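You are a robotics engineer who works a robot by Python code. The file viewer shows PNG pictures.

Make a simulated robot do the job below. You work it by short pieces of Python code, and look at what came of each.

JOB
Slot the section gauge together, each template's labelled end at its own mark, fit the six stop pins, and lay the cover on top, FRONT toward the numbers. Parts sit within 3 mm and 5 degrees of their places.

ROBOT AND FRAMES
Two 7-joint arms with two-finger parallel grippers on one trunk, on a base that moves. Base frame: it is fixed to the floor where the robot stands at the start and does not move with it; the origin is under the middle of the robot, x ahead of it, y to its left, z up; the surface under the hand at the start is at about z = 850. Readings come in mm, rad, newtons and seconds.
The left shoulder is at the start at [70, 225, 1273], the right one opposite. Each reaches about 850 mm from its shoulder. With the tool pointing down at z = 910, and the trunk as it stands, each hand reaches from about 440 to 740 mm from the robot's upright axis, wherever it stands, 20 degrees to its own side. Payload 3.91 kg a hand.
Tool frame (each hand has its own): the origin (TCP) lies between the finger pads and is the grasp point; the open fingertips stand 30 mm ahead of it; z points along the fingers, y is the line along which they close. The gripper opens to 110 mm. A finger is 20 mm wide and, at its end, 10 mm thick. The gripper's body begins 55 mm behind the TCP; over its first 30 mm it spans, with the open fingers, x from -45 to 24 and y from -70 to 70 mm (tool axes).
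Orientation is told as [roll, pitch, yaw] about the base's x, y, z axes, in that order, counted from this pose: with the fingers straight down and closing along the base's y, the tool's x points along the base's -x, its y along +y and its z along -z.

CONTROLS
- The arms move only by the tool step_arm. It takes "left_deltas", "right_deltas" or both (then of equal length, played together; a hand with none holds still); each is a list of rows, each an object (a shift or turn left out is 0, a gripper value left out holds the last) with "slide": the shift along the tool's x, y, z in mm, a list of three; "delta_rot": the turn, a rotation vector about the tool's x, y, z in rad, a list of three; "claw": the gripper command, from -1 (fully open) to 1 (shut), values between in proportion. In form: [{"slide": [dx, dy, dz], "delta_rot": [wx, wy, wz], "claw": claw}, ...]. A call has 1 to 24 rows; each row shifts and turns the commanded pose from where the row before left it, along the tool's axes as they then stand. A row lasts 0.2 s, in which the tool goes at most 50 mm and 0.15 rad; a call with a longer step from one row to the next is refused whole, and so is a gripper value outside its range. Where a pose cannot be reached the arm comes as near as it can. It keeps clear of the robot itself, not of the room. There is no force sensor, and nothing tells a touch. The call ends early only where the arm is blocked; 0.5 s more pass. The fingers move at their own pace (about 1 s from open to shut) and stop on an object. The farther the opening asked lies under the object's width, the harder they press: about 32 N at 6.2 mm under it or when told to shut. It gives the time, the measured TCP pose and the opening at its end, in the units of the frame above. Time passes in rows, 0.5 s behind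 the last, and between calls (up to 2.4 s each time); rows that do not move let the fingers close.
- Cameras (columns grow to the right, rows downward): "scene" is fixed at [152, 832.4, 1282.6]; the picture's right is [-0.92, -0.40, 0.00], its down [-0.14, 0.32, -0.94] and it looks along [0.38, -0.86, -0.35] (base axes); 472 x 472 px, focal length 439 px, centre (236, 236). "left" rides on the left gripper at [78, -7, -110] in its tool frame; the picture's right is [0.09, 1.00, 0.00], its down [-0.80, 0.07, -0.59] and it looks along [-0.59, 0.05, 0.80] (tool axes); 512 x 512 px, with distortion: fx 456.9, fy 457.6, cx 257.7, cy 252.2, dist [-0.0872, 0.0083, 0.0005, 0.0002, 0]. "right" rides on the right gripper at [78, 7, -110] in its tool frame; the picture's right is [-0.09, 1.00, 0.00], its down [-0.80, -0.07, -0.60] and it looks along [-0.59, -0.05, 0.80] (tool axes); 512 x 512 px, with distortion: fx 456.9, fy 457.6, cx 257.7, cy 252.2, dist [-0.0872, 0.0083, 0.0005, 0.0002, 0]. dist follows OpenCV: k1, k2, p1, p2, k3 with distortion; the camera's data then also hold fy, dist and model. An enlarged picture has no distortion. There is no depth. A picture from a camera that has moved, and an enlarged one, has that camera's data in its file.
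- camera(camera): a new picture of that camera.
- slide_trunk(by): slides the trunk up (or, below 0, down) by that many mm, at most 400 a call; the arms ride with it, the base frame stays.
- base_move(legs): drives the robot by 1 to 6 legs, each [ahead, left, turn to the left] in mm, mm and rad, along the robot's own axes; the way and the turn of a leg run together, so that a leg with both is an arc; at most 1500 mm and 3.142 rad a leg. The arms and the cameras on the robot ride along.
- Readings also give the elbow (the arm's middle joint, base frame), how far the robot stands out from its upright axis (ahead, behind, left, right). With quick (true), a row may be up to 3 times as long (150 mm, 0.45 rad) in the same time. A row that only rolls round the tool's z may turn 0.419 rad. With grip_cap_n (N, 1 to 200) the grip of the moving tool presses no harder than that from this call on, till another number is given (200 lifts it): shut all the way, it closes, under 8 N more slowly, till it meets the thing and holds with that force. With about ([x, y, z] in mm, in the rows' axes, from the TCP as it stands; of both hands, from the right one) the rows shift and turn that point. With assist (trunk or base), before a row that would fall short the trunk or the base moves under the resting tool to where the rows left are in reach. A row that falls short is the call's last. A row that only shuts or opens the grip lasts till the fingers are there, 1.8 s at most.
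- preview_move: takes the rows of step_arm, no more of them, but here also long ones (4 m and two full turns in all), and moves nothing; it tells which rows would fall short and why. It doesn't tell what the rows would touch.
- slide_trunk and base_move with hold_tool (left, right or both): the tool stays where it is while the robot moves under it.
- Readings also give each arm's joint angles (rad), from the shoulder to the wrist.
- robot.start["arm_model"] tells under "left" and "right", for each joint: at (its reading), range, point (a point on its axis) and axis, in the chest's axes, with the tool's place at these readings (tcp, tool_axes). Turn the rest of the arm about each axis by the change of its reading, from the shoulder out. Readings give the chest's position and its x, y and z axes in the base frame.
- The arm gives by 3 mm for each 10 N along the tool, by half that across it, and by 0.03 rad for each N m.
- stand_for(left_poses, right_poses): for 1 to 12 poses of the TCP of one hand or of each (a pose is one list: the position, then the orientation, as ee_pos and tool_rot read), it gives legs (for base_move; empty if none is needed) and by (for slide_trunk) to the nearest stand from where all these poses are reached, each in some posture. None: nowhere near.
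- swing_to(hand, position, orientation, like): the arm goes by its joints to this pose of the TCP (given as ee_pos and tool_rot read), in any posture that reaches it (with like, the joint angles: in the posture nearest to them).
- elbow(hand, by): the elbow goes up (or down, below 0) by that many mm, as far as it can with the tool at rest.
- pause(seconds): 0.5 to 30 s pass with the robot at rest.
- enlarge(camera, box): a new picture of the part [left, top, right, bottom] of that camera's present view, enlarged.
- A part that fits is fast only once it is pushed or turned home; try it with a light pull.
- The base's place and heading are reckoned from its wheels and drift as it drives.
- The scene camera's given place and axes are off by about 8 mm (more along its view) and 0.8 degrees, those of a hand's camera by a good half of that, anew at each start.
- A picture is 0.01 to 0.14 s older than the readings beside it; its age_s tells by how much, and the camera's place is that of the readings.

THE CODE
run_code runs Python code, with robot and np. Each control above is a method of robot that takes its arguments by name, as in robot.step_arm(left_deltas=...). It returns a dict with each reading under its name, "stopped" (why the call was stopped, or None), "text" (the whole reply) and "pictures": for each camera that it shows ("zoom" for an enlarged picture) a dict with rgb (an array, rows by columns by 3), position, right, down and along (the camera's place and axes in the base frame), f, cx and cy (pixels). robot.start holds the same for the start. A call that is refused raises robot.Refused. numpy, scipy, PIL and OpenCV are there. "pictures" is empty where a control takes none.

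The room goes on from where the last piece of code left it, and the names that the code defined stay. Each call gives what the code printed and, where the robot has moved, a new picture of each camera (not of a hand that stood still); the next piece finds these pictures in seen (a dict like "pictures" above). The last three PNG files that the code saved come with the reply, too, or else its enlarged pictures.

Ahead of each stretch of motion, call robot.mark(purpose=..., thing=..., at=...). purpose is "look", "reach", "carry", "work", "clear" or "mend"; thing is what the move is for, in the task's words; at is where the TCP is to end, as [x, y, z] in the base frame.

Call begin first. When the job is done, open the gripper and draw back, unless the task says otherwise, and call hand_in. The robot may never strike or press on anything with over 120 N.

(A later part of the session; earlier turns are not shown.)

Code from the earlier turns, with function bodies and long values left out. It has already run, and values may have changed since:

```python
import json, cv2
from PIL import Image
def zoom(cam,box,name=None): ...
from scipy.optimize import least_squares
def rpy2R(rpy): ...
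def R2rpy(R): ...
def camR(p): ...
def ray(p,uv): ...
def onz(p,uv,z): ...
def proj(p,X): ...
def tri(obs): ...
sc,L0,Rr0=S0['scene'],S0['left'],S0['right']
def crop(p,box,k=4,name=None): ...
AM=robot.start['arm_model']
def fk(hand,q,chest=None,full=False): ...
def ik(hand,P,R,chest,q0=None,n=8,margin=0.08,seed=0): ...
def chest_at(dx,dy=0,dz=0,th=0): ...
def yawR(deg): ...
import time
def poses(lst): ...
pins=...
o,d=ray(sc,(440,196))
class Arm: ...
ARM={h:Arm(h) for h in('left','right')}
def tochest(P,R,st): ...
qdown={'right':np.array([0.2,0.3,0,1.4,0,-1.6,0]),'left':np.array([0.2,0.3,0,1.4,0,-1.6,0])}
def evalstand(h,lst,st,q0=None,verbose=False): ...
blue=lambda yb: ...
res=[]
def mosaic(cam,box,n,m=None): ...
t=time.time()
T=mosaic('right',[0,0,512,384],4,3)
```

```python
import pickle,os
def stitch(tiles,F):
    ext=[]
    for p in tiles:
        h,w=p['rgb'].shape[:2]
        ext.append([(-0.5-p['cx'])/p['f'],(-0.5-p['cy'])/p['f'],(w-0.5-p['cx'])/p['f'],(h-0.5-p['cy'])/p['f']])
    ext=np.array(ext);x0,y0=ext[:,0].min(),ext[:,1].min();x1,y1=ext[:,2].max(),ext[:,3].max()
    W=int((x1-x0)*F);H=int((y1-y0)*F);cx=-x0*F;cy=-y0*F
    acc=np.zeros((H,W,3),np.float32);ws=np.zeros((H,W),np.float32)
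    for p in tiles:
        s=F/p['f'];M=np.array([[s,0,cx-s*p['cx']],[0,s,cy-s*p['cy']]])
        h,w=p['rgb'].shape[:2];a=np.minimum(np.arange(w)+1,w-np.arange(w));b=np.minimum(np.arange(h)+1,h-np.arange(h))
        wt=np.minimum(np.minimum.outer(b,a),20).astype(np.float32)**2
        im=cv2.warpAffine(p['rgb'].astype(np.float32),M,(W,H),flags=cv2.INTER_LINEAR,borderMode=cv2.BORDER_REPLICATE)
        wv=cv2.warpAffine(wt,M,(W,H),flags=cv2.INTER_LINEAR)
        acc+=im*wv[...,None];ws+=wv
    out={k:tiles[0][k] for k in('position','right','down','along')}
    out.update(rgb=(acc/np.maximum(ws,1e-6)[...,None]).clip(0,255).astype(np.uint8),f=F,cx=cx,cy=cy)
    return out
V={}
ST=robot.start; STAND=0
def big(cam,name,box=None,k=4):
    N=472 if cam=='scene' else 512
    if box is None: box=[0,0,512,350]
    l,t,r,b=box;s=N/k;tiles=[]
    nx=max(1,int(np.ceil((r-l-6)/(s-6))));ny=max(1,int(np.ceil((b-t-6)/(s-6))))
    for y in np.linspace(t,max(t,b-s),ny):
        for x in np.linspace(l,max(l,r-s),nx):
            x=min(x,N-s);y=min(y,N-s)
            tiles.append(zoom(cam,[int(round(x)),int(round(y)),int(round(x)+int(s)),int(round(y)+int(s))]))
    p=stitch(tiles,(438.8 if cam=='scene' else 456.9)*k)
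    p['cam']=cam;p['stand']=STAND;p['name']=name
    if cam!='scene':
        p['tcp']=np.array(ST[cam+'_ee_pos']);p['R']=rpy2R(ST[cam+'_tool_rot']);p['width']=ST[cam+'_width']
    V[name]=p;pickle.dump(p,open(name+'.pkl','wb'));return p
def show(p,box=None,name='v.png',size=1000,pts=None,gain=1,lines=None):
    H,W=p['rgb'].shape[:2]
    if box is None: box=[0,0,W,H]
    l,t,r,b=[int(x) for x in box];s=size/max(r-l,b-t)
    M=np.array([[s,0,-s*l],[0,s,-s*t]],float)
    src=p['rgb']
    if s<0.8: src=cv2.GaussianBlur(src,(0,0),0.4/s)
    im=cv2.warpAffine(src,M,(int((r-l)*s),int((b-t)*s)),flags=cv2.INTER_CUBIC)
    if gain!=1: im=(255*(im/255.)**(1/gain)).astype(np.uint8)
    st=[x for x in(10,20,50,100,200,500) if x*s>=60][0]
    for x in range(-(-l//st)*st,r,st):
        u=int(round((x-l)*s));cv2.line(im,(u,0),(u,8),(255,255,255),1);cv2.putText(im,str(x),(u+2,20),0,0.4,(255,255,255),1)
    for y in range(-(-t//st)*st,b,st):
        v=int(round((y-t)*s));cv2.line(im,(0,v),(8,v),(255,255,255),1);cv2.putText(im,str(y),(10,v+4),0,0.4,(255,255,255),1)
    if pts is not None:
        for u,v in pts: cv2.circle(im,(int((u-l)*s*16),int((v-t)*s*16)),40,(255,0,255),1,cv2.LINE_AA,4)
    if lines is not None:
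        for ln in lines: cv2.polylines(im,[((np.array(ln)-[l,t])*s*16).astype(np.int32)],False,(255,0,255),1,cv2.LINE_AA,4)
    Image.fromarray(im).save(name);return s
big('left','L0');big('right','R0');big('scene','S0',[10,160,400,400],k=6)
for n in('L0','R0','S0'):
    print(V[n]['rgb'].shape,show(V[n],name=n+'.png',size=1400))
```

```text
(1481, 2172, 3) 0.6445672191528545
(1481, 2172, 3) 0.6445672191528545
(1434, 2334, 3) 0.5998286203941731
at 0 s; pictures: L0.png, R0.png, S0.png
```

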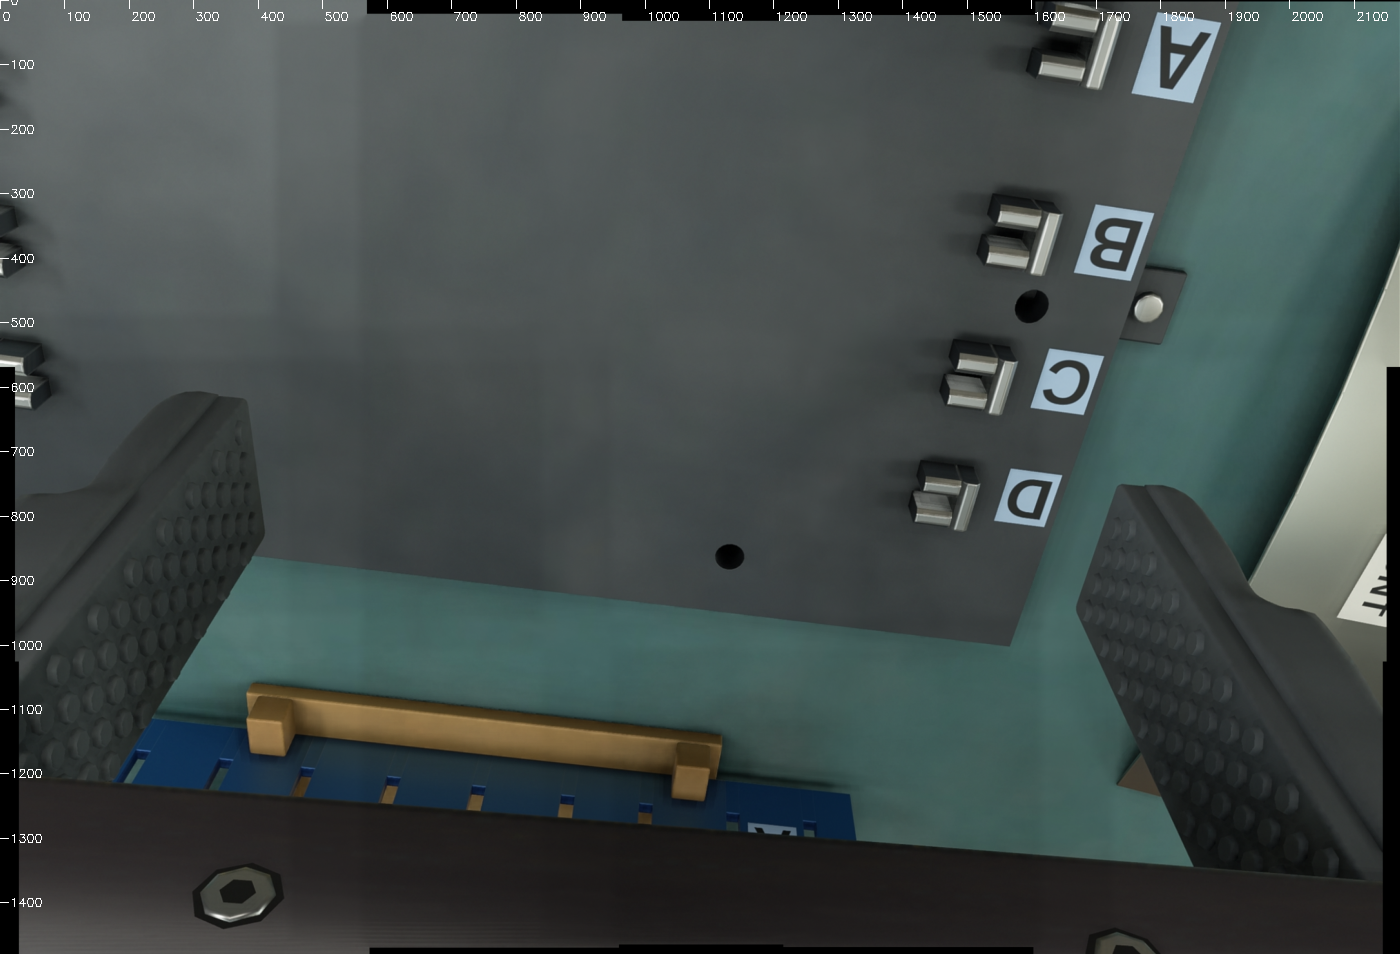

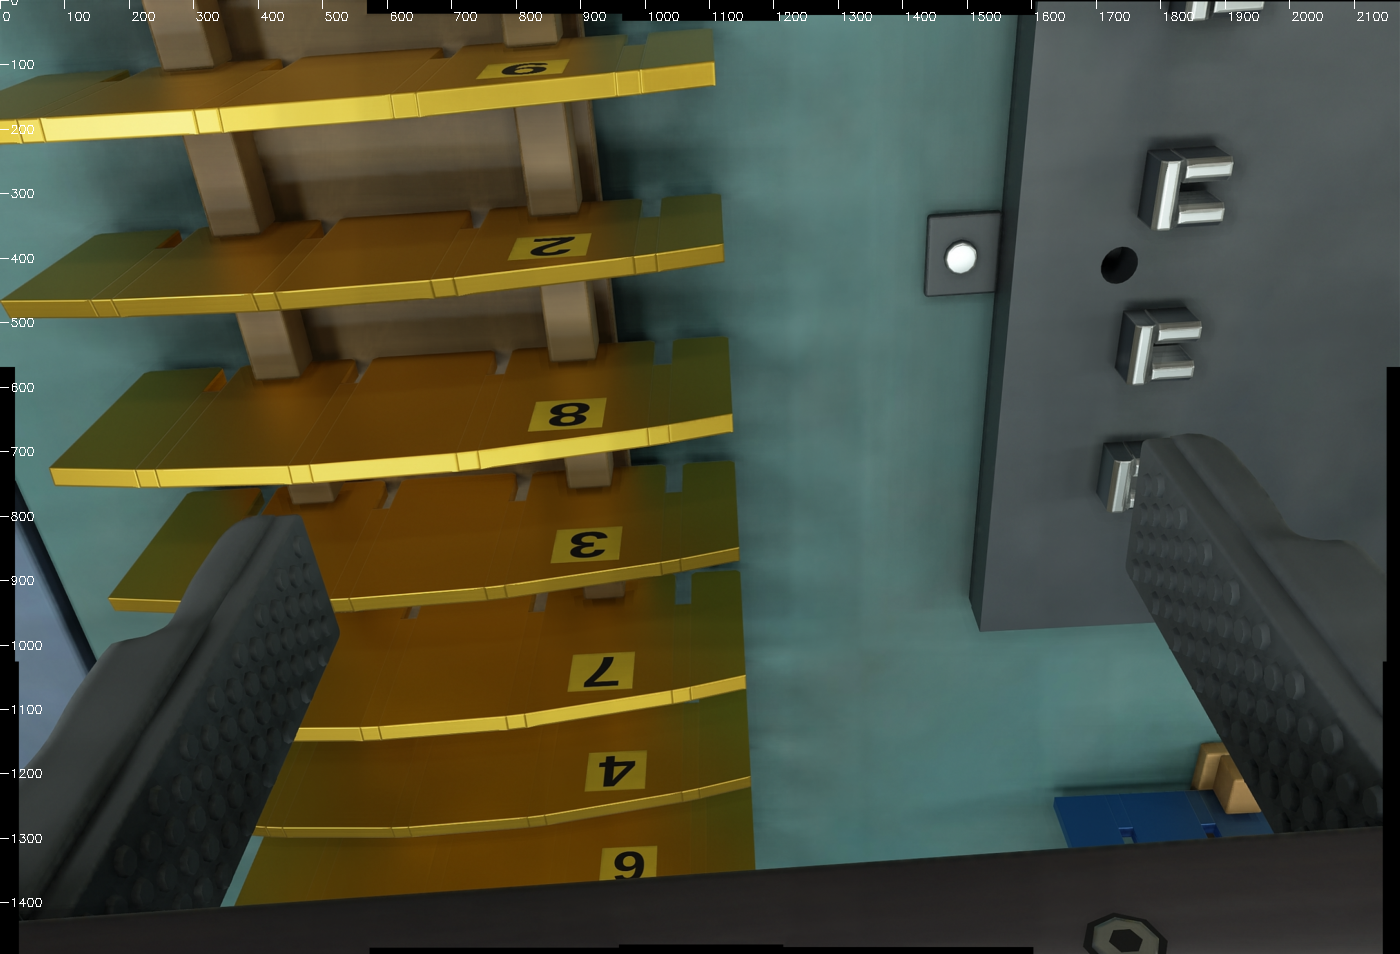

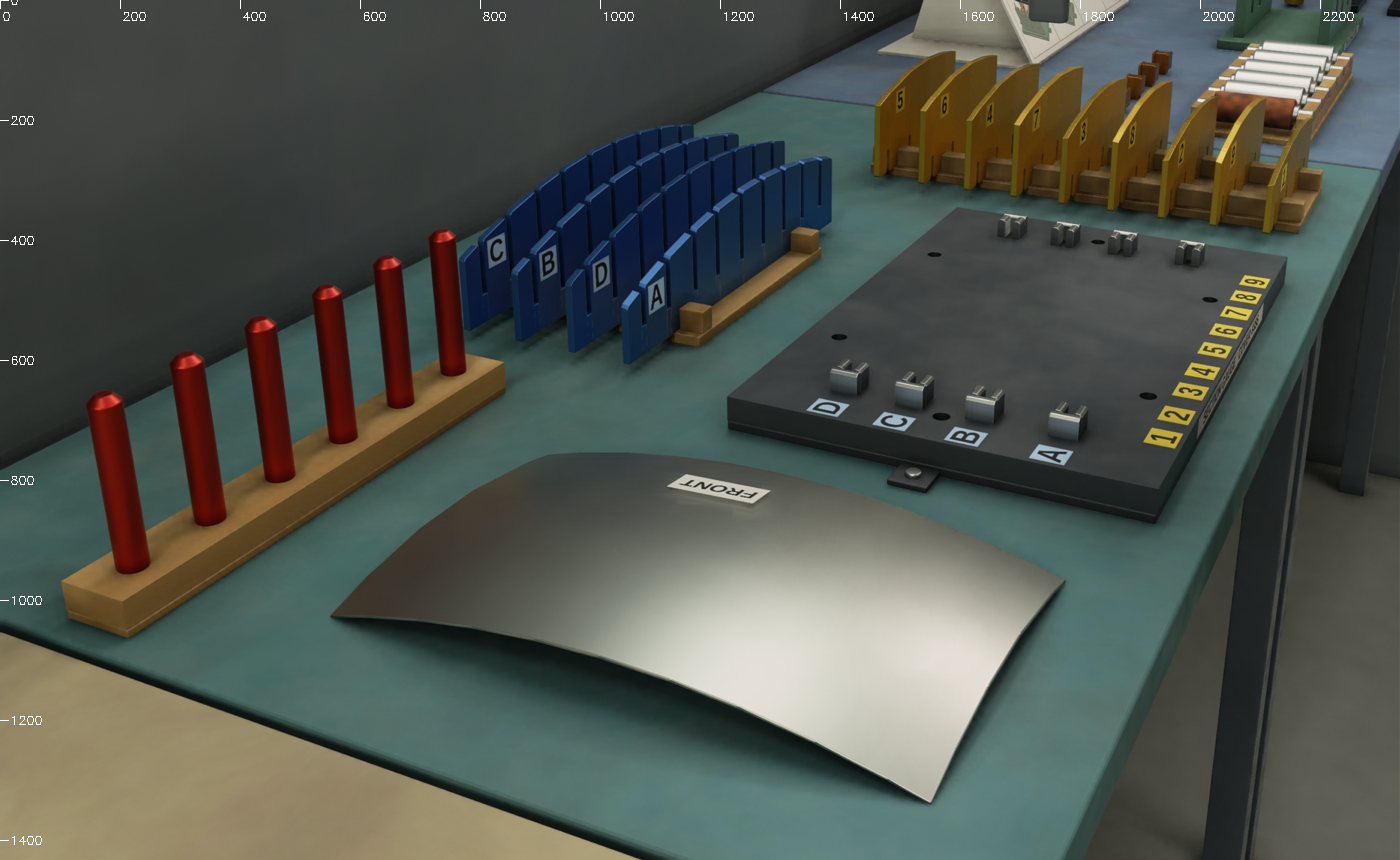

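```python
def gray(p):
    if 'g' not in p: p['g']=cv2.cvtColor(p['rgb'],cv2.COLOR_RGB2GRAY).astype(np.float32)
    return p['g']
from scipy.ndimage import map_coordinates
def edge_line(p,a,b,w=5,trim=0.15,n=30,img=None,sign=0):
    """fit a straight edge near segment a-b; returns point, direction, rms"""
    g=gray(p) if img is None else img
    a=np.array(a,float);b=np.array(b,float);d=(b-a)/np.linalg.norm(b-a);nn=np.array([-d[1],d[0]])
    ts=np.linspace(trim,1-trim,n);s=np.arange(-w-1,w+1.01,0.25)
    C=a+(b-a)*ts[:,None];G=C[:,None,:]+s[None,:,None]*nn
    I=map_coordinates(g,[G[...,1],G[...,0]],order=1,mode='nearest')
    from scipy.ndimage import gaussian_filter1d
    D=gaussian_filter1d(I,3,axis=1,order=1)
    if sign==0:
        m=D.mean(0);sign=np.sign(m[np.abs(m).argmax()])
    D=D*sign;k=D[:,4:-4].argmax(1)+4;i=np.arange(n)
    den=D[i,k-1]-2*D[i,k]+D[i,k+1];off=np.where(den<0,0.5*(D[i,k-1]-D[i,k+1])/np.minimum(den,-1e-9),0)
    so=s[k]+0.25*np.clip(off,-1,1);ok=np.ones(n,bool)
    for _ in range(4):
        c=np.polyfit(ts[ok],so[ok],1);r=so-np.polyval(c,ts);ok=np.abs(r)<max(0.4,2*np.median(np.abs(r))*1.5)
    A=a+nn*np.polyval(c,0);B=b+nn*np.polyval(c,1)
    return A,B,float(np.sqrt(np.mean(r[ok]**2)))
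def isect(l1,l2):
    h=np.cross(np.cross(np.r_[l1[0],1],np.r_[l1[1],1]),np.cross(np.r_[l2[0],1],np.r_[l2[1],1]));return h[:2]/h[2]
def fit_quad(p,Q,w=5):
    Q=np.array(Q,float)
    for ww in (w,2):
        sg=np.sign(np.cross(np.r_[Q[1]-Q[0],0],np.r_[Q[2]-Q[1],0])[2])
        L=[edge_line(p,Q[i],Q[(i+1)%4],ww,sign=sg) for i in range(4)]
        Q=np.array([isect(L[i-1],L[i]) for i in range(4)])
    return Q,max(l[2] for l in L)
def fit_hole(p,uv,r=45):
    g=cv2.GaussianBlur(gray(p),(0,0),0.8);u,v=int(uv[0]),int(uv[1]);s=g[max(v-r,0):v+r,max(u-r,0):u+r]
    bg=np.median(s);th=(bg+np.percentile(s,1))/2+0.1*(bg-np.percentile(s,1))
    n,lab=cv2.connectedComponents((s<th).astype(np.uint8));k=lab[v-max(v-r,0),u-max(u-r,0)]
    if k==0:return None
    ys,xs=np.nonzero(lab==k);return np.array([xs.mean()+max(u-r,0),ys.mean()+max(v-r,0)]),len(xs)
OBS={}   # (view,point)->(uv,sigma)
def add(view,name,uv,s=1.,sig=1.5): OBS[(view,name)]=(np.array(uv,float)/s,sig)
sL=0.644567;sS=0.599829
# label corners: order (-x,-y),(-x,+y),(+x,+y),(+x,-y)
for l,Q in dict(A=[(1158,13),(1221,22),(1193,102),(1132,93)],B=[(1096,205),(1154,213),(1131,280),(1074,272)],C=[(1050,349),(1104,356),(1084,415),(1031,408)],D=[(1011,469),(1062,475),(1045,527),(995,521)]).items():
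    q,e=fit_quad(V['L0'],np.array(Q)/sL);print(l,e)
    for i in range(4):add('L0',f'lab{l}{i}',q[i],sig=.7)
for l,Q in dict(A=[(1073,451),(1061,465),(1030,459),(1043,445)],B=[(988,432),(974,446),(944,441),(958,427)],C=[(916,417),(901,431),(873,426),(888,412)],D=[(851,403),(834,417),(806,411),(823,398)]).items():
    q,e=fit_quad(V['S0'],np.array(Q)/sS,4);print(l,e,(q*sS-Q).ravel())
    for i in range(4):add('S0',f'lab{l}{i}',q[i],sig=.7)
for v,s,H in [('S0',sS,dict(hL=(941,416),hB1=(839,337),hB2=(934,254),hR=(1098,242),hF2=(1209,299),hF1=(1148,396))),('L0',sL,dict(hL=(1031,306),hB1=(729,556))),('R0',sL,dict(hR=(1119,264)))]:
    for n,uv in H.items():
        c,a=fit_hole(V[v],np.array(uv)/s,25 if v=='S0' else 45);print(v,n,c*s,a);add(v,n,c,sig=.8)
for v,s,H in [('S0',sS,dict(cBL=(727,398),cFL=(1160,490),cFR=(1287,257),cBR=(958,208),boltL=(913,472))),('L0',sL,dict(cBL=(1010,645),boltL=(1148,307))),('R0',sL,dict(cBR=(980,631),boltR=(960,257)))]:
    for n,uv in H.items():add(v,n,uv,s,2.)
show(V['S0'],[1420,60,2250,420],'a.png',1400,gain=1.3);show(V['S0'],[740,180,1420,640],'b.png',1400,gain=1.5)
for n in('L0','R0'):
    p=V[n];print(p['R'].T@(p['position']-p['tcp']),p['R'].T@camR(p))
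```

```text
A 0.08449768871284126
B 0.07285612410394518
C 0.050908742953894325
D 0.06874826578203626
A 1.4291609831914465 [ 0.12 -0.04  2.47 -0.07 -5.62 -2.39  5.3   0.76]
B 0.061923668711734214 [-0.21  1.12  2.91  0.43 -0.84 -1.75 -3.46 -0.87]
C 0.06376732610915721 [-0.2   1.03  2.85 -0.13 -1.61 -2.05 -4.22 -0.66]
D 0.0624277780878404 [-1.47  1.16  2.78 -0.47 -0.55 -1.14 -4.33 -0.29]
S0 hL [940.9  416.17] 310
S0 hB1 [838.71 336.74] 223
S0 hB2 [934.01 254.18] 148
S0 hR [1097.64  241.65] 139
S0 hF2 [1209.54  299.33] 191
S0 hF1 [1147.7  395.7] 282
L0 hL [1031.21  306.03] 2088
L0 hB1 [729.26 556.21] 1383
R0 hR [1118.92  264.75] 2506
[  77.11   -7.09 -108.05] [[ 0.09 -0.8  -0.59]
 [ 1.    0.07  0.05]
 [ 0.   -0.59  0.8 ]]
[  78.31    6.29 -109.84] [[-0.09 -0.8  -0.59]
 [ 1.   -0.07 -0.05]
 [-0.   -0.6   0.8 ]]
at 0 s; pictures: a.png, b.png
```

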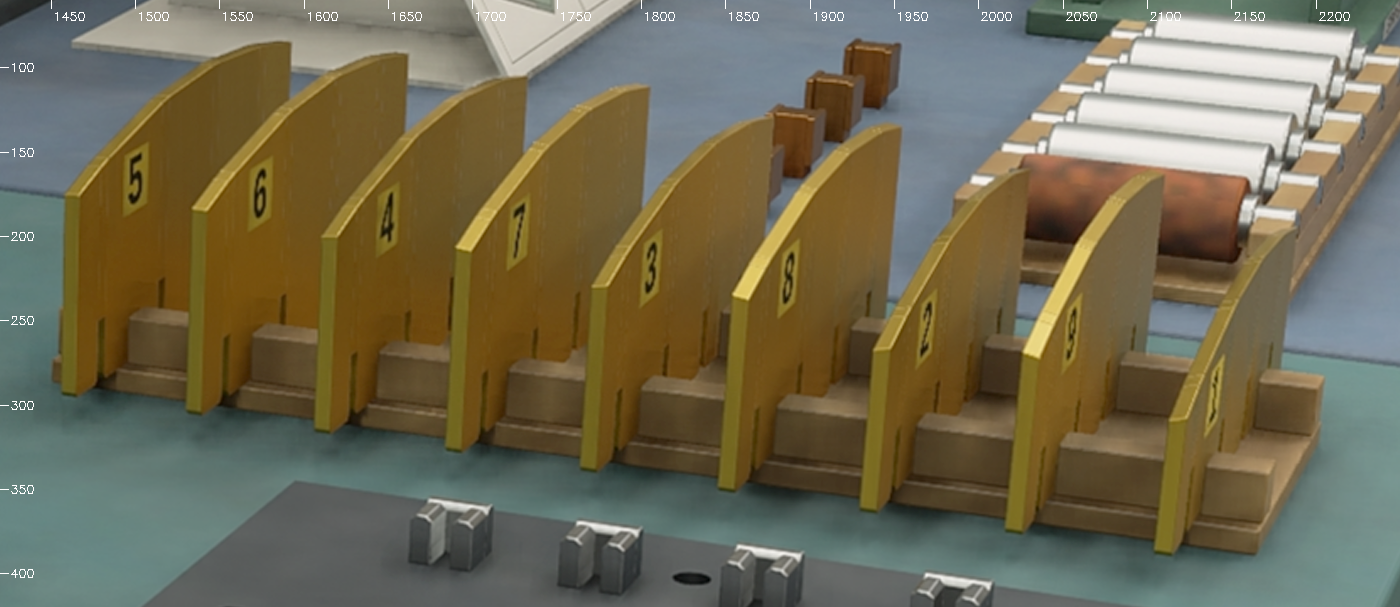

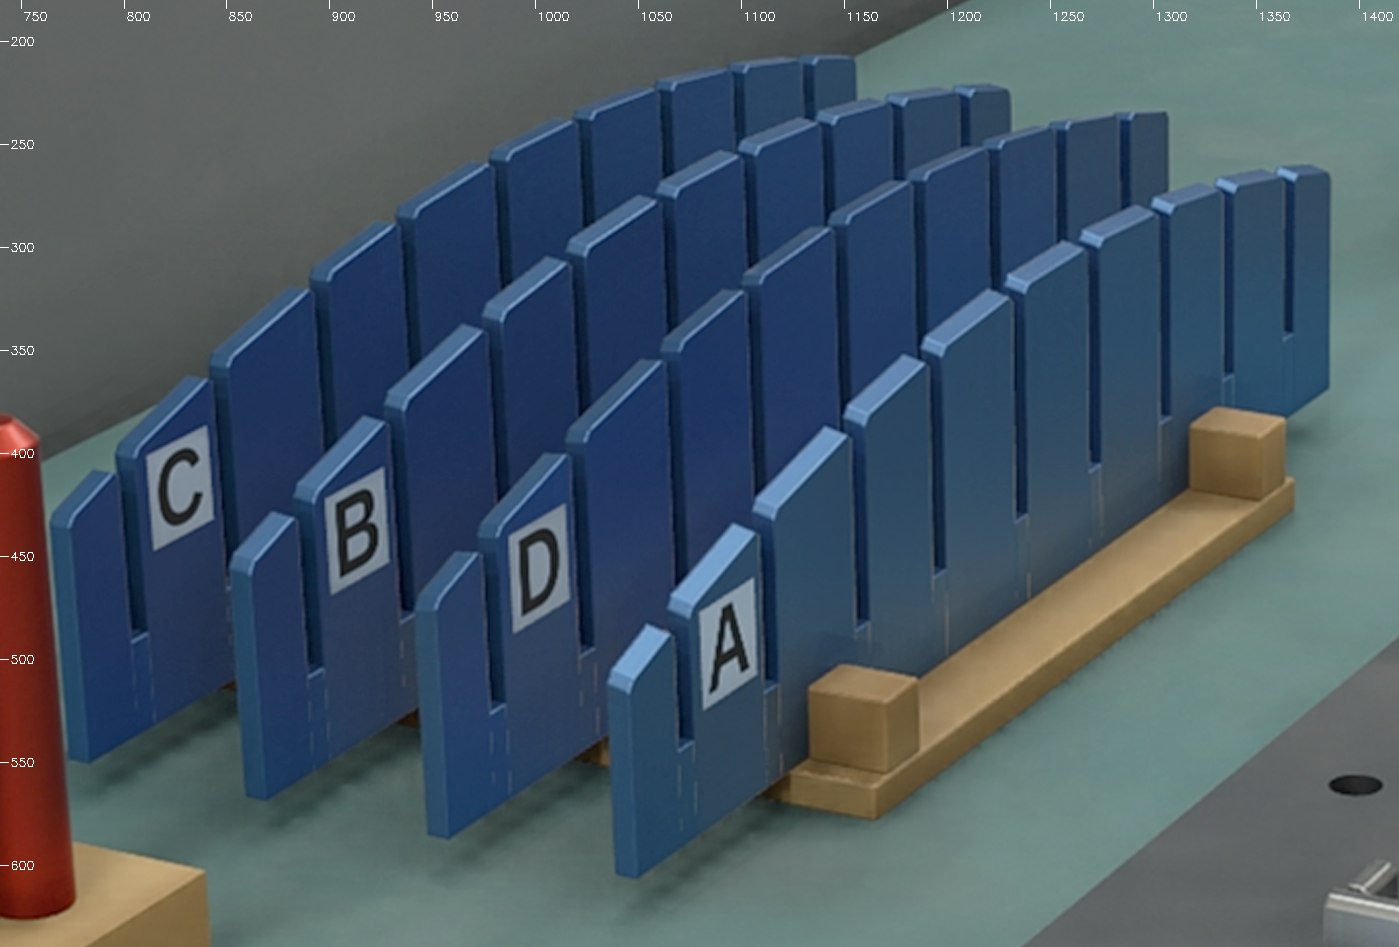

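```python
def addc(view,box,size,D,sig=2.):
    s=size/max(box[2]-box[0],box[3]-box[1])
    for n,uv in D.items(): add(view,n,np.array(uv)/s+box[:2],1.,sig)
for i in range(4): OBS.pop(('S0',f'labA{i}'))
addc('S0',[1420,60,2250,420],1400,{'y9t':(1036,353),'y2t':(890,350),'y8t':(748,298),'y3t':(607,289),'y7t':(470,250),'y4t':(336,238),'y9b':(1023,532),'y2b':(877,511),'y8b':(734,490),'y3b':(597,470),'y7b':(462,451),'y2f':(1030,170),'y8f':(901,128),'y3f':(772,119)},1.5)
addc('R0',[0,0,2172,1481],1400,{'y9t':(714,62),'y2t':(722,244),'y8t':(732,414),'y3t':(738,547),'y7t':(745,675),'y4t':(750,776),'y9b':(713,29),'y2b':(721,194),'y8b':(728,337),'y3b':(735,461),'y7b':(740,571),'y2f':(2,299),'y8f':(51,467),'y3f':(109,598),'bAr':(1054,798),'brR':(1203,743)},2.5)
addc('S0',[740,180,1420,640],1400,{'bAl':(637,877),'bAr':(1329,388),'brL':(876,793),'brR':(1295,480)},1.5)
addc('L0',[0,0,2172,1481],1400,{'bAl':(850,794),'brL':(721,737),'brR':(253,683)},2.5)
CAL={'scene':np.zeros(6),'left':np.zeros(6),'right':np.zeros(6)}  # shift (cam axes, mm), turn (cam axes, rad)
DRIFT={0:np.zeros(3)}; VE={}; PT={}
def onplate(n): return n.startswith('lab') or n[0]=='h' or n in('cBL','cFL','cFR','cBR')
def corr(p,cal=None,dr=None,ve=None):
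    """camera with corrected pose, in the fixed (stand 0) frame"""
    cal=CAL[p['cam']] if cal is None else cal
    R=camR(p);o=np.array(p['position'],float)
    if ve is None: ve=VE.get(p.get('name'),np.zeros(6))
    c=cal+ve
    o=o+R@c[:3];R=R@cv2.Rodrigues(c[3:])[0]
    if p['cam']!='scene':
        dr=DRIFT.get(p['stand'],np.zeros(3)) if dr is None else dr
        Rz=cv2.Rodrigues(np.array([0,0,dr[2]]))[0];o=Rz@(o-PIV)+PIV+[dr[0],dr[1],0];R=Rz@R
    q={k:v for k,v in p.items()};q.update(position=o,right=R[:,0],down=R[:,1],along=R[:,2]);return q
PIV=np.array([400.,-130,0])
def C(n): return corr(V[n])
ZP=872.
def ba(verbose=True,vs=(0.3,0.0008)):
    global ZP
    views=sorted({v for v,_ in OBS});cnt={}
    for v,n in OBS:cnt[n]=cnt.get(n,0)+1
    names=sorted(n for n in cnt if cnt[n]>1 or onplate(n))
    stands=sorted({V[v]['stand'] for v in views}-{0});hv=[v for v in views if V[v]['cam']!='scene']
    for n in names:
        if n not in PT:
            ob=[(C(v),OBS[(v,m)][0]) for v,m in OBS if m==n]
            PT[n]=onz(ob[0][0],ob[0][1],ZP) if onplate(n) else tri(ob)[0]
    sc6=np.array([1,1,1,1e-3,1e-3,1e-3]);sc3=np.array([1,1,1e-3])
    x0=np.r_[np.concatenate([CAL[c]/sc6 for c in('scene','left','right')]),ZP,np.concatenate([DRIFT.get(s,np.zeros(3))/sc3 for s in stands]+[[]]),np.concatenate([VE.get(v,np.zeros(6))/sc6 for v in hv]),np.concatenate([PT[n] for n in names])]
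    idx={n:i for i,n in enumerate(names)};op=np.array([onplate(n) for n in names])
    D={v:[(idx[n],)+OBS[(w,n)] for w,n in OBS if w==v and n in idx] for v in views}
    D={v:(np.array([a[0] for a in d]),np.array([a[1] for a in d]),np.array([a[2] for a in d])) for v,d in D.items() if d}
    def un(x):
        cal={c:x[6*i:6*i+6]*sc6 for i,c in enumerate(('scene','left','right'))};k=19
        dr={0:np.zeros(3)}
        for s in stands:dr[s]=x[k:k+3]*sc3;k+=3
        ve={}
        for v in hv:ve[v]=x[k:k+6]*sc6;k+=6
        return cal,x[18],dr,ve,x[k:].reshape(-1,3)
    def f(x,det=False):
        cal,zp,dr,ve,X=un(x);r=[];dd={}
        for v,(i,uv,sg) in D.items():
            p=corr(V[v],cal[V[v]['cam']],dr.get(V[v]['stand']),ve.get(v,np.zeros(6)))
            e=(proj(p,X[i])-uv);dd[v]=(i,e);r.append((e/sg[:,None]).ravel())
        if det:return dd
        r.append(cal['scene']/np.array([5,5,9,.009,.009,.009]))
        for c in('left','right'):r.append(cal[c]/np.array([3,3,5,.005,.005,.005]))
        for s in stands:r.append(dr[s]/[10,10,.02])
        for v in hv:r.append(ve[v]/np.array([vs[0]]*3+[vs[1]]*3))
        r.append((X[op,2]-zp-np.array([0.3 if n.startswith('lab') else 0 for n in names])[op])/0.15)
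        r.append(np.array(EXTRA(cal,zp,dr,ve,X,idx)).ravel())
        return np.concatenate(r)
    o=least_squares(f,x0,loss='soft_l1',f_scale=2.,max_nfev=30)
    cal,ZP,dr,ve,X=un(o.x);CAL.update(cal);DRIFT.update(dr);VE.update(ve)
    for n in names:PT[n]=X[idx[n]]
    sd=np.sqrt(np.diag(np.linalg.pinv(o.jac.T@o.jac)))
    if verbose:
        print('cost',round(o.cost,1),'n',len(o.fun)-len(o.x),'zp',round(ZP,2),'+-',sd[18].round(2))
        for i,c in enumerate(('scene','left','right')):print(c,cal[c]/sc6,'+-',sd[6*i:6*i+6])
        for s in stands:print('drift',s,dr[s]/sc3)
        for v,(i,e) in f(o.x,True).items():
            m=np.linalg.norm(e,axis=1);print(v,len(i),'rms',np.sqrt((m**2).mean()).round(2),[(names[i[k]],e[k].round(1).tolist()) for k in np.nonzero(m>4)[0]],ve[v]/sc6 if v in ve else '')
def EXTRA(cal,zp,dr,ve,X,idx):
    r=[]
    z=[X[idx[n],2] for n in('y9b','y2b','y8b','y3b','y7b','bAl','bAr') if n in idx];r+=list((np.array(z)-np.mean(z))/0.7)
    return r
ba()
for n in PT:print(n,PT[n])
```

```text
cost 22.4 n 61 zp 871.63 +- 3.79
scene [ 2.9  -1.45  6.11 -8.56  7.69  0.25] +- [4.29 3.52 7.89 1.96 3.67 2.15]
left [  1.2    3.3    2.96  -7.07   1.26 -12.53] +- [2.54 2.64 3.24 4.75 4.26 4.02]
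right [-1.99  0.93 -1.1  -1.45 -0.9   8.56] +- [2.91 2.55 3.41 4.   4.4  4.14]
L0 23 rms 0.87 [] [ 0.01  0.03  0.01 -0.15  0.03 -0.2 ]
R0 18 rms 1.8 [('brR', [0.4, 7.2])] [-0.02  0.01 -0.   -0.05 -0.02  0.18]
S0 41 rms 1.15 [('brR', [3.2, 4.1])] 
bAl [627.54  19.02 858.75]
bAr [ 615.3  -288.6   858.96]
boltL [411.32  78.81 855.61]
brL [606.41 -39.15 855.38]
brR [ 597.51 -230.52  855.69]
cBL [535.84  62.53 871.6 ]
cBR [ 521.04 -324.97  871.63]
cFL [274.62  73.22 871.63]
cFR [ 261.59 -315.5   871.63]
hB1 [508.74 -46.88 871.61]
hB2 [ 502.38 -216.39  871.63]
hF1 [305.34 -39.08 871.63]
hF2 [ 299.06 -208.7   871.63]
hL [409.89  36.31 871.6 ]
hR [ 397.38 -290.32  871.6 ]
labA0 [328.32  48.65 871.93]
labA1 [328.98  66.62 871.93]
labA2 [348.98  65.92 871.93]
labA3 [348.32  47.93 871.93]
labB0 [378.23  46.88 871.93]
labB1 [378.89  64.89 871.91]
labB2 [398.98  64.19 871.91]
labB3 [398.3   46.15 871.93]
labC0 [422.24  45.3  871.94]
labC1 [422.94  63.35 871.92]
labC2 [443.06  62.64 871.92]
labC3 [442.36  44.59 871.94]
labD0 [464.36  43.78 871.95]
labD1 [465.03  61.86 871.94]
labD2 [485.2   61.14 871.95]
labD3 [484.5   43.09 871.96]
y2b [ 369.85 -403.02  859.23]
y2f [ 363.22 -586.49  916.92]
y2t [ 370.12 -403.56  907.72]
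y3b [ 453.61 -405.82  859.36]
y3f [ 447.94 -590.15  924.18]
y3t [ 454.21 -406.4   915.24]
y4t [ 538.21 -409.24  920.36]
y7b [ 495.69 -407.48  859.31]
y7t [ 496.06 -407.72  921.66]
y8b [ 411.94 -404.56  859.26]
y8f [ 405.44 -588.13  925.92]
y8t [ 411.96 -404.69  917.77]
y9b [ 327.97 -401.47  859.25]
y9t [ 328.14 -401.76  912.32]
at 0 s; pictures: none, as the robot has not moved
```

```python
def onplane(p,uv,P,n):
    o,d=ray(p,uv);n=np.array(n,float);return o+d*((np.array(P)-o)@n)/(d@n)
S=C('S0')
def b2(uv): return np.array(uv)/2.0588+[740,180]
def a2(uv): return np.array(uv)/1.6867+[1420,60]
d=PT['bAl']-PT['bAr'];nb=np.array([d[1],-d[0],0]);nb/=np.linalg.norm(nb);print(nb,np.degrees(np.arctan2(nb[1],nb[0])))
for n,uv,tops in[('A',(637,877),[(630,692),(670,636),(693,612),(757,536),(773,514),(845,436),(862,420),(927,366),(940,356),(1010,298),(1020,291),(1085,250),(1096,245),(1155,213),(1329,175)]),('D',(450,837),[(438,608),(590,440),(680,350),(760,283),(846,223),(925,180)]),('B',(266,799),[(252,570),(404,406),(502,318),(586,250),(673,195),(755,152)]),('C',(90,762),[(72,527),(228,365),(328,278),(414,217),(507,158),(590,118)])]:
    B=onz(S,b2(uv),858.8);print(n,B,[onplane(S,b2(t),B,nb).round(0).tolist() for t in tops])
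print('yellow')
for n,uv,top in[('5',(77,395),(79,196)),('6',(202,413),(207,211)),('4',(330,431),(336,238)),('7',(462,451),(470,250)),('3',(597,470),(607,289)),('8',(734,490),(748,298)),('2',(877,511),(890,350)),('9',(1023,532),(1036,353)),('1',(1172,553),(1187,420))]:
    B=onz(S,a2(uv),859.2);print(n,B,onplane(S,a2(top),B,[0.037,1,0]))
print('pins')
for uv in[(129,636),(65,612),(505,388)]:print(onz(S,np.array(uv)/sS,850))
B=onz(S,np.array((129,636))/sS,850);zt=onplane(S,np.array((124,602))/sS,B,[0,1,0]);print(zt)
for b,t in[((132,565),(105,397)),((210,518),(187,355)),((279,475),(261,321)),((343,436),(327,288)),((400,402),(388,259)),((453,371),(442,232))]:
    B=onz(S,np.array(b)/sS,zt[2]);print(B,onplane(S,np.array(t)/sS,B,[0,1,0]))
print('cover')
for uv in[(332,616),(931,803),(1065,581)]:print(onz(S,np.array(uv)/sS,851))
for n,uv in dict(n1=(1163,438),n2=(1176,416),n3=(1190,391),n4=(1202,371),n5=(1215,350),n6=(1226,331),n7=(1237,313),n8=(1246,297),n9=(1255,282)).items():print(n,onz(S,np.array(uv)/sS,872))
show(V['S0'],[500,700,1830,1380],'a.png',1400,gain=1.3);show(V['L0'],[1380,0,1920,860],'b.png',1200,gain=1.3)
```

```text
[ 1.   -0.04  0.  ] -2.2784960839574886
A [626.85  20.08 858.8 ] [[627.0, 20.0, 896.0], [626.0, 5.0, 902.0], [626.0, -3.0, 904.0], [625.0, -27.0, 911.0], [625.0, -33.0, 914.0], [624.0, -62.0, 920.0], [623.0, -68.0, 921.0], [622.0, -95.0, 924.0], [622.0, -100.0, 925.0], [621.0, -130.0, 928.0], [621.0, -135.0, 928.0], [620.0, -164.0, 929.0], [619.0, -169.0, 929.0], [618.0, -197.0, 928.0], [615.0, -286.0, 912.0]]
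D [668.64  18.28 858.8 ] [[669.0, 18.0, 906.0], [666.0, -36.0, 922.0], [665.0, -71.0, 930.0], [664.0, -102.0, 934.0], [662.0, -138.0, 937.0], [661.0, -172.0, 937.0]]
B [710.77  17.01 858.8 ] [[711.0, 16.0, 906.0], [709.0, -36.0, 923.0], [707.0, -72.0, 930.0], [706.0, -104.0, 935.0], [705.0, -139.0, 938.0], [703.0, -173.0, 938.0]]
C [752.54  15.49 858.8 ] [[753.0, 15.0, 908.0], [750.0, -38.0, 925.0], [749.0, -73.0, 933.0], [748.0, -105.0, 937.0], [746.0, -141.0, 940.0], [745.0, -174.0, 940.0]]
yellow
5 [ 621.42 -412.79  859.2 ] [ 621.97 -412.81  923.14]
6 [ 579.56 -411.32  859.2 ] [ 579.84 -411.33  923.44]
4 [ 537.85 -410.25  859.2 ] [ 538.4  -410.27  919.95]
7 [ 495.48 -407.85  859.2 ] [ 496.2  -407.88  921.69]
3 [ 453.62 -406.78  859.2 ] [ 454.05 -406.8   914.99]
8 [ 412.02 -405.08  859.2 ] [ 412.14 -405.09  917.72]
2 [ 369.68 -403.24  859.2 ] [ 370.   -403.25  907.81]
9 [ 327.66 -401.8   859.2 ] [ 329.04 -401.85  912.42]
1 [ 285.95 -400.73  859.2 ] [ 285.97 -400.73  898.59]
pins
[699.92 370.16 850.  ]
[743.84 367.22 850.  ]
[690.58  67.81 850.  ]
[699.14 370.16 869.  ]
[720.51 344.04 869.  ] [718.64 344.04 960.13]
[718.36 293.67 869.  ] [716.82 293.67 961.2 ]
[717.34 243.   869.  ] [715.37 243.   960.  ]
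[715.57 191.86 869.  ] [714.56 191.86 959.94]
[713.23 142.58 869.  ] [711.34 142.58 960.37]
[710.31  93.28 869.  ] [709.38  93.28 960.94]
cover
[621.78 319.5  851.  ]
[312.06 330.87 851.  ]
[305.17 147.76 851.  ]
n1 [285.43  13.19 872.  ]
n2 [284.23 -17.76 872.  ]
n3 [283.22 -55.   872.  ]
n4 [281.9  -86.89 872.  ]
n5 [ 280.2  -122.47  872.  ]
n6 [ 279.03 -156.39  872.  ]
n7 [ 277.5 -190.5  872. ]
n8 [ 276.56 -222.23  872.  ]
n9 [ 275.27 -253.63  872.  ]
at 0 s; pictures: a.png, b.png
```

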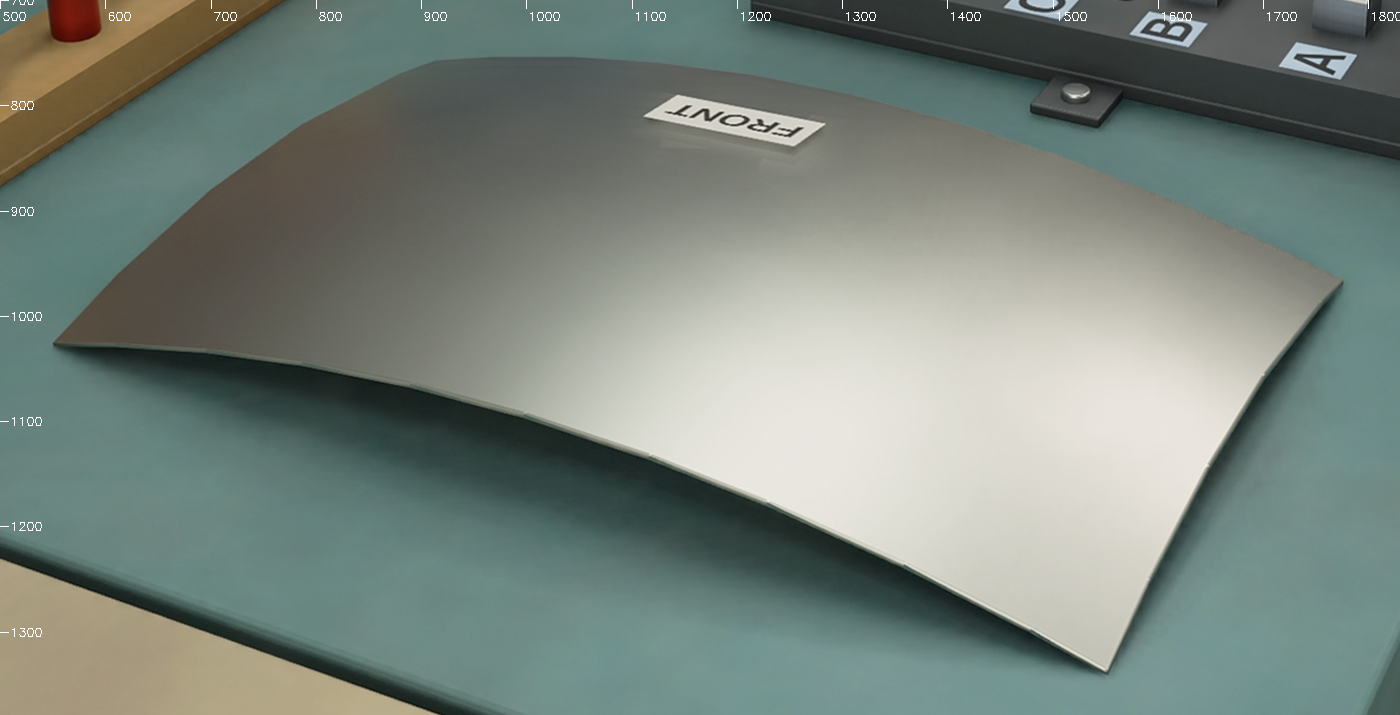

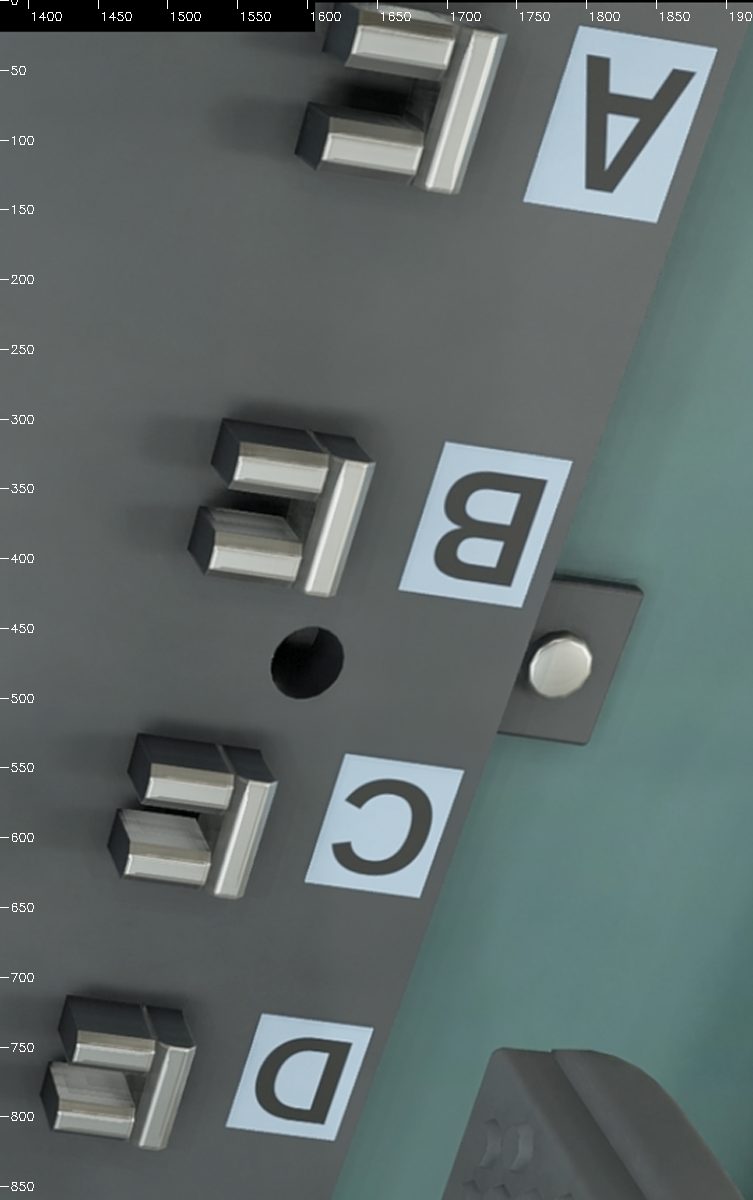

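```python
def toolcam(p,cal=True):
    q=corr(p,dr=np.zeros(3),ve=np.zeros(6)) if cal else dict(p)
    R=p['R'];q['position']=R.T@(q['position']-p['tcp'])
    for k in('right','down','along'):q[k]=R.T@q[k]
    return q
for cal in(False,True):
  t=toolcam(V['L0'],cal)
  print('L inner corners',[onplane(t,np.array(uv)/sL,[0,y,0],[0,1,0]) for uv,y in[((247,400),-55),((265,533),-55),((1119,486),55),((1077,607),55)]])
  print('L outer',[onplane(t,np.array(uv)/sL,[10,0,0],[1,0,0]).round(0).tolist() for uv in[(1119,486),(1165,486),(1200,505),(1235,560),(1255,595),(1310,613),(1395,745)]])
  t=toolcam(V['R0'],cal)
  print('R inner corners',[onplane(t,np.array(uv)/sL,[0,y,0],[0,1,0]) for uv,y in[((301,517),-55),((340,633),-55),((1143,440),55),((1126,568),55)]])
za=zoom('scene',[280,85,365,170],'a.png');zoom('scene',[270,0,440,170],'b.png');0
```

```text
L inner corners [array([ 19.12, -55.  ,  20.48]), array([  2.2, -55. ,  19.7]), array([ 9.35, 55.  , 36.98]), array([-10.71,  55.  ,  37.89])]
L outer [[10.0, 54.0, 36.0], [10.0, 61.0, 37.0], [10.0, 64.0, 32.0], [10.0, 64.0, 17.0], [10.0, 63.0, 9.0], [10.0, 68.0, 6.0], [10.0, 67.0, -18.0]]
R inner corners [array([  7.23, -55.  ,  32.21]), array([-11.87, -55.  ,  32.41]), array([11.29, 55.  , 26.36]), array([-6.95, 55.  , 25.94])]
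L inner corners [array([ 11.52, -55.  ,  24.07]), array([ -6.21, -55.  ,  23.64]), array([ 6.25, 55.  , 33.81]), array([-13.06,  55.  ,  34.06])]
L outer [[10.0, 52.0, 26.0], [10.0, 58.0, 27.0], [10.0, 61.0, 23.0], [10.0, 61.0, 9.0], [10.0, 60.0, 2.0], [10.0, 65.0, -1.0], [10.0, 64.0, -23.0]]
R inner corners [array([  9.73, -55.  ,  26.45]), array([ -8.57, -55.  ,  26.3 ]), array([ 8.11, 55.  , 29.93]), array([-11.1 ,  55.  ,  29.85])]
at 0 s; pictures: a.png, b.png
```

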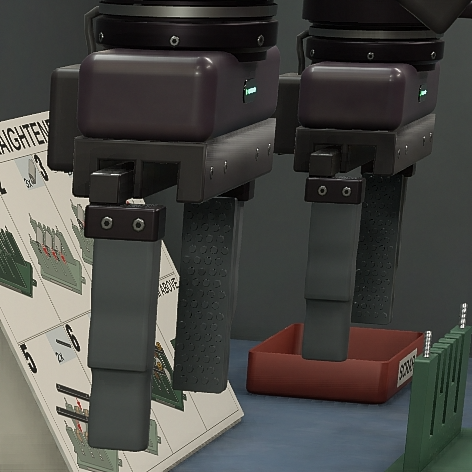

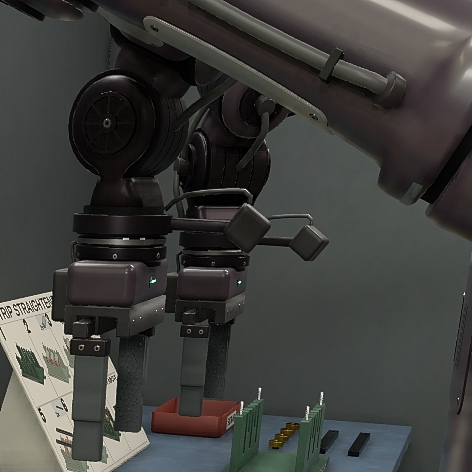

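```python
def boxd(P,lo,hi):
    d=np.maximum(np.maximum(lo-P,P-hi),0);return np.linalg.norm(d,axis=-1)
TLO=np.array([-120,-125,-200]);THI=np.array([150,125,120])
def selfd(pts,p,r):
    seg=[pts[3]+(pts[4]-pts[3])*t for t in np.linspace(0,1,5)]+[pts[5],pts[6],p+r@[78,0,-110]]
    rad=np.array([55]*5+[50,45,30]);return (boxd(np.array(seg),TLO,THI)-rad).min()
def evalstand(h,lst,st,q0=None,verbose=False):
    q=qdown[h] if q0 is None else q0;worst=9
    for k,(P,y) in enumerate(lst):
        p,r=tochest(P,yawR(y) if np.isscalar(y) else y,st)
        q,e,m,pts=ARM[h].ik(p,r,q,it=30 if k==0 else 18)
        sdist=selfd(pts,p,r);m=min(m,sdist/100)
        if e>2:m=min(m,-e/100)
        worst=min(worst,m)
        if verbose:print(P,y if np.isscalar(y) else '',round(e,1),round(m,2),q,'elbow',pts[3].round(0),'self',round(sdist))
        elif worst<-0.05:break
    return round(float(worst),3)
blue=lambda yb:[([624,-135,925],yb),([750,-140,935],yb),([750,-140,1030],yb),([470,-130,1045],yb),([381,-126,1040],yb),([331,-124,985],yb),([331,-124,940],yb)]
yel=lambda y0:[([621,-504,935],y0),([621,-504,1040],y0),([403,-259,1040],y0+90),([403,8,1030],y0+90),([403,8,930],y0+90),([403,-259,940],y0+90),([285,-492,1020],y0),([285,-492,910],y0)]
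t=time.time();RB={};RY={}
for dx in(0,50,100,150):
  for dy in(-150,-75,0,75,150,225):
    for dz in(40,100,160):
      for th in (-0.3,0,0.3,0.6):
        st=(dx,dy,dz,th)
        RB[st]=evalstand('right',blue(-90),st);RY[st]=evalstand('right',yel(-90),st)
print(time.time()-t)
for k in sorted(RB,key=lambda k:-RB[k])[:10]:print('B',k,RB[k],RY[k])
for k in sorted(RB,key=lambda k:-RY[k])[:10]:print('Y',k,RB[k],RY[k])
for k in sorted(RB,key=lambda k:-min(RB[k],RY[k]))[:10]:print('both',k,RB[k],RY[k])
```

```text
37.376415491104126
B (100, 75, 160, 0) 0.1 0.055
B (100, 150, 160, 0) 0.1 -0.533
B (100, 0, 160, 0) 0.097 0.138
B (50, -150, 160, 0.6) 0.093 -0.176
B (50, -75, 160, 0.3) 0.093 0.06
B (50, 0, 160, 0.3) 0.089 0.123
B (0, -75, 160, 0.6) 0.084 0.084
B (50, -75, 160, 0.6) 0.082 0.02
B (100, 0, 160, 0.3) 0.055 -0.059
B (150, 75, 160, 0) 0.052 -0.049
Y (100, 0, 160, 0) 0.097 0.138
Y (0, 0, 160, 0.3) -1.872 0.133
Y (50, 0, 160, 0) -0.74 0.128
Y (50, 0, 160, 0.3) 0.089 0.123
Y (0, -75, 160, 0.3) -1.353 0.116
Y (50, -75, 160, 0) -0.731 0.114
Y (50, 75, 160, 0.3) -0.116 0.102
Y (100, 0, 160, -0.3) -1.165 0.092
Y (100, -150, 160, 0) -2.003 0.09
Y (0, 0, 160, 0.6) -0.183 0.087
both (100, 0, 160, 0) 0.097 0.138
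both (50, 0, 160, 0.3) 0.089 0.123
both (0, -75, 160, 0.6) 0.084 0.084
both (50, -75, 160, 0.3) 0.093 0.06
both (100, 75, 160, 0) 0.1 0.055
both (50, -75, 160, 0.6) 0.082 0.02
both (0, -150, 160, 0.6) -0.04 0.019
both (150, 75, 160, 0) 0.052 -0.049
both (100, 0, 160, 0.3) 0.055 -0.059
both (100, -75, 160, 0.6) 0.008 -0.061
at 0 s; pictures: none, as the robot has not moved
```

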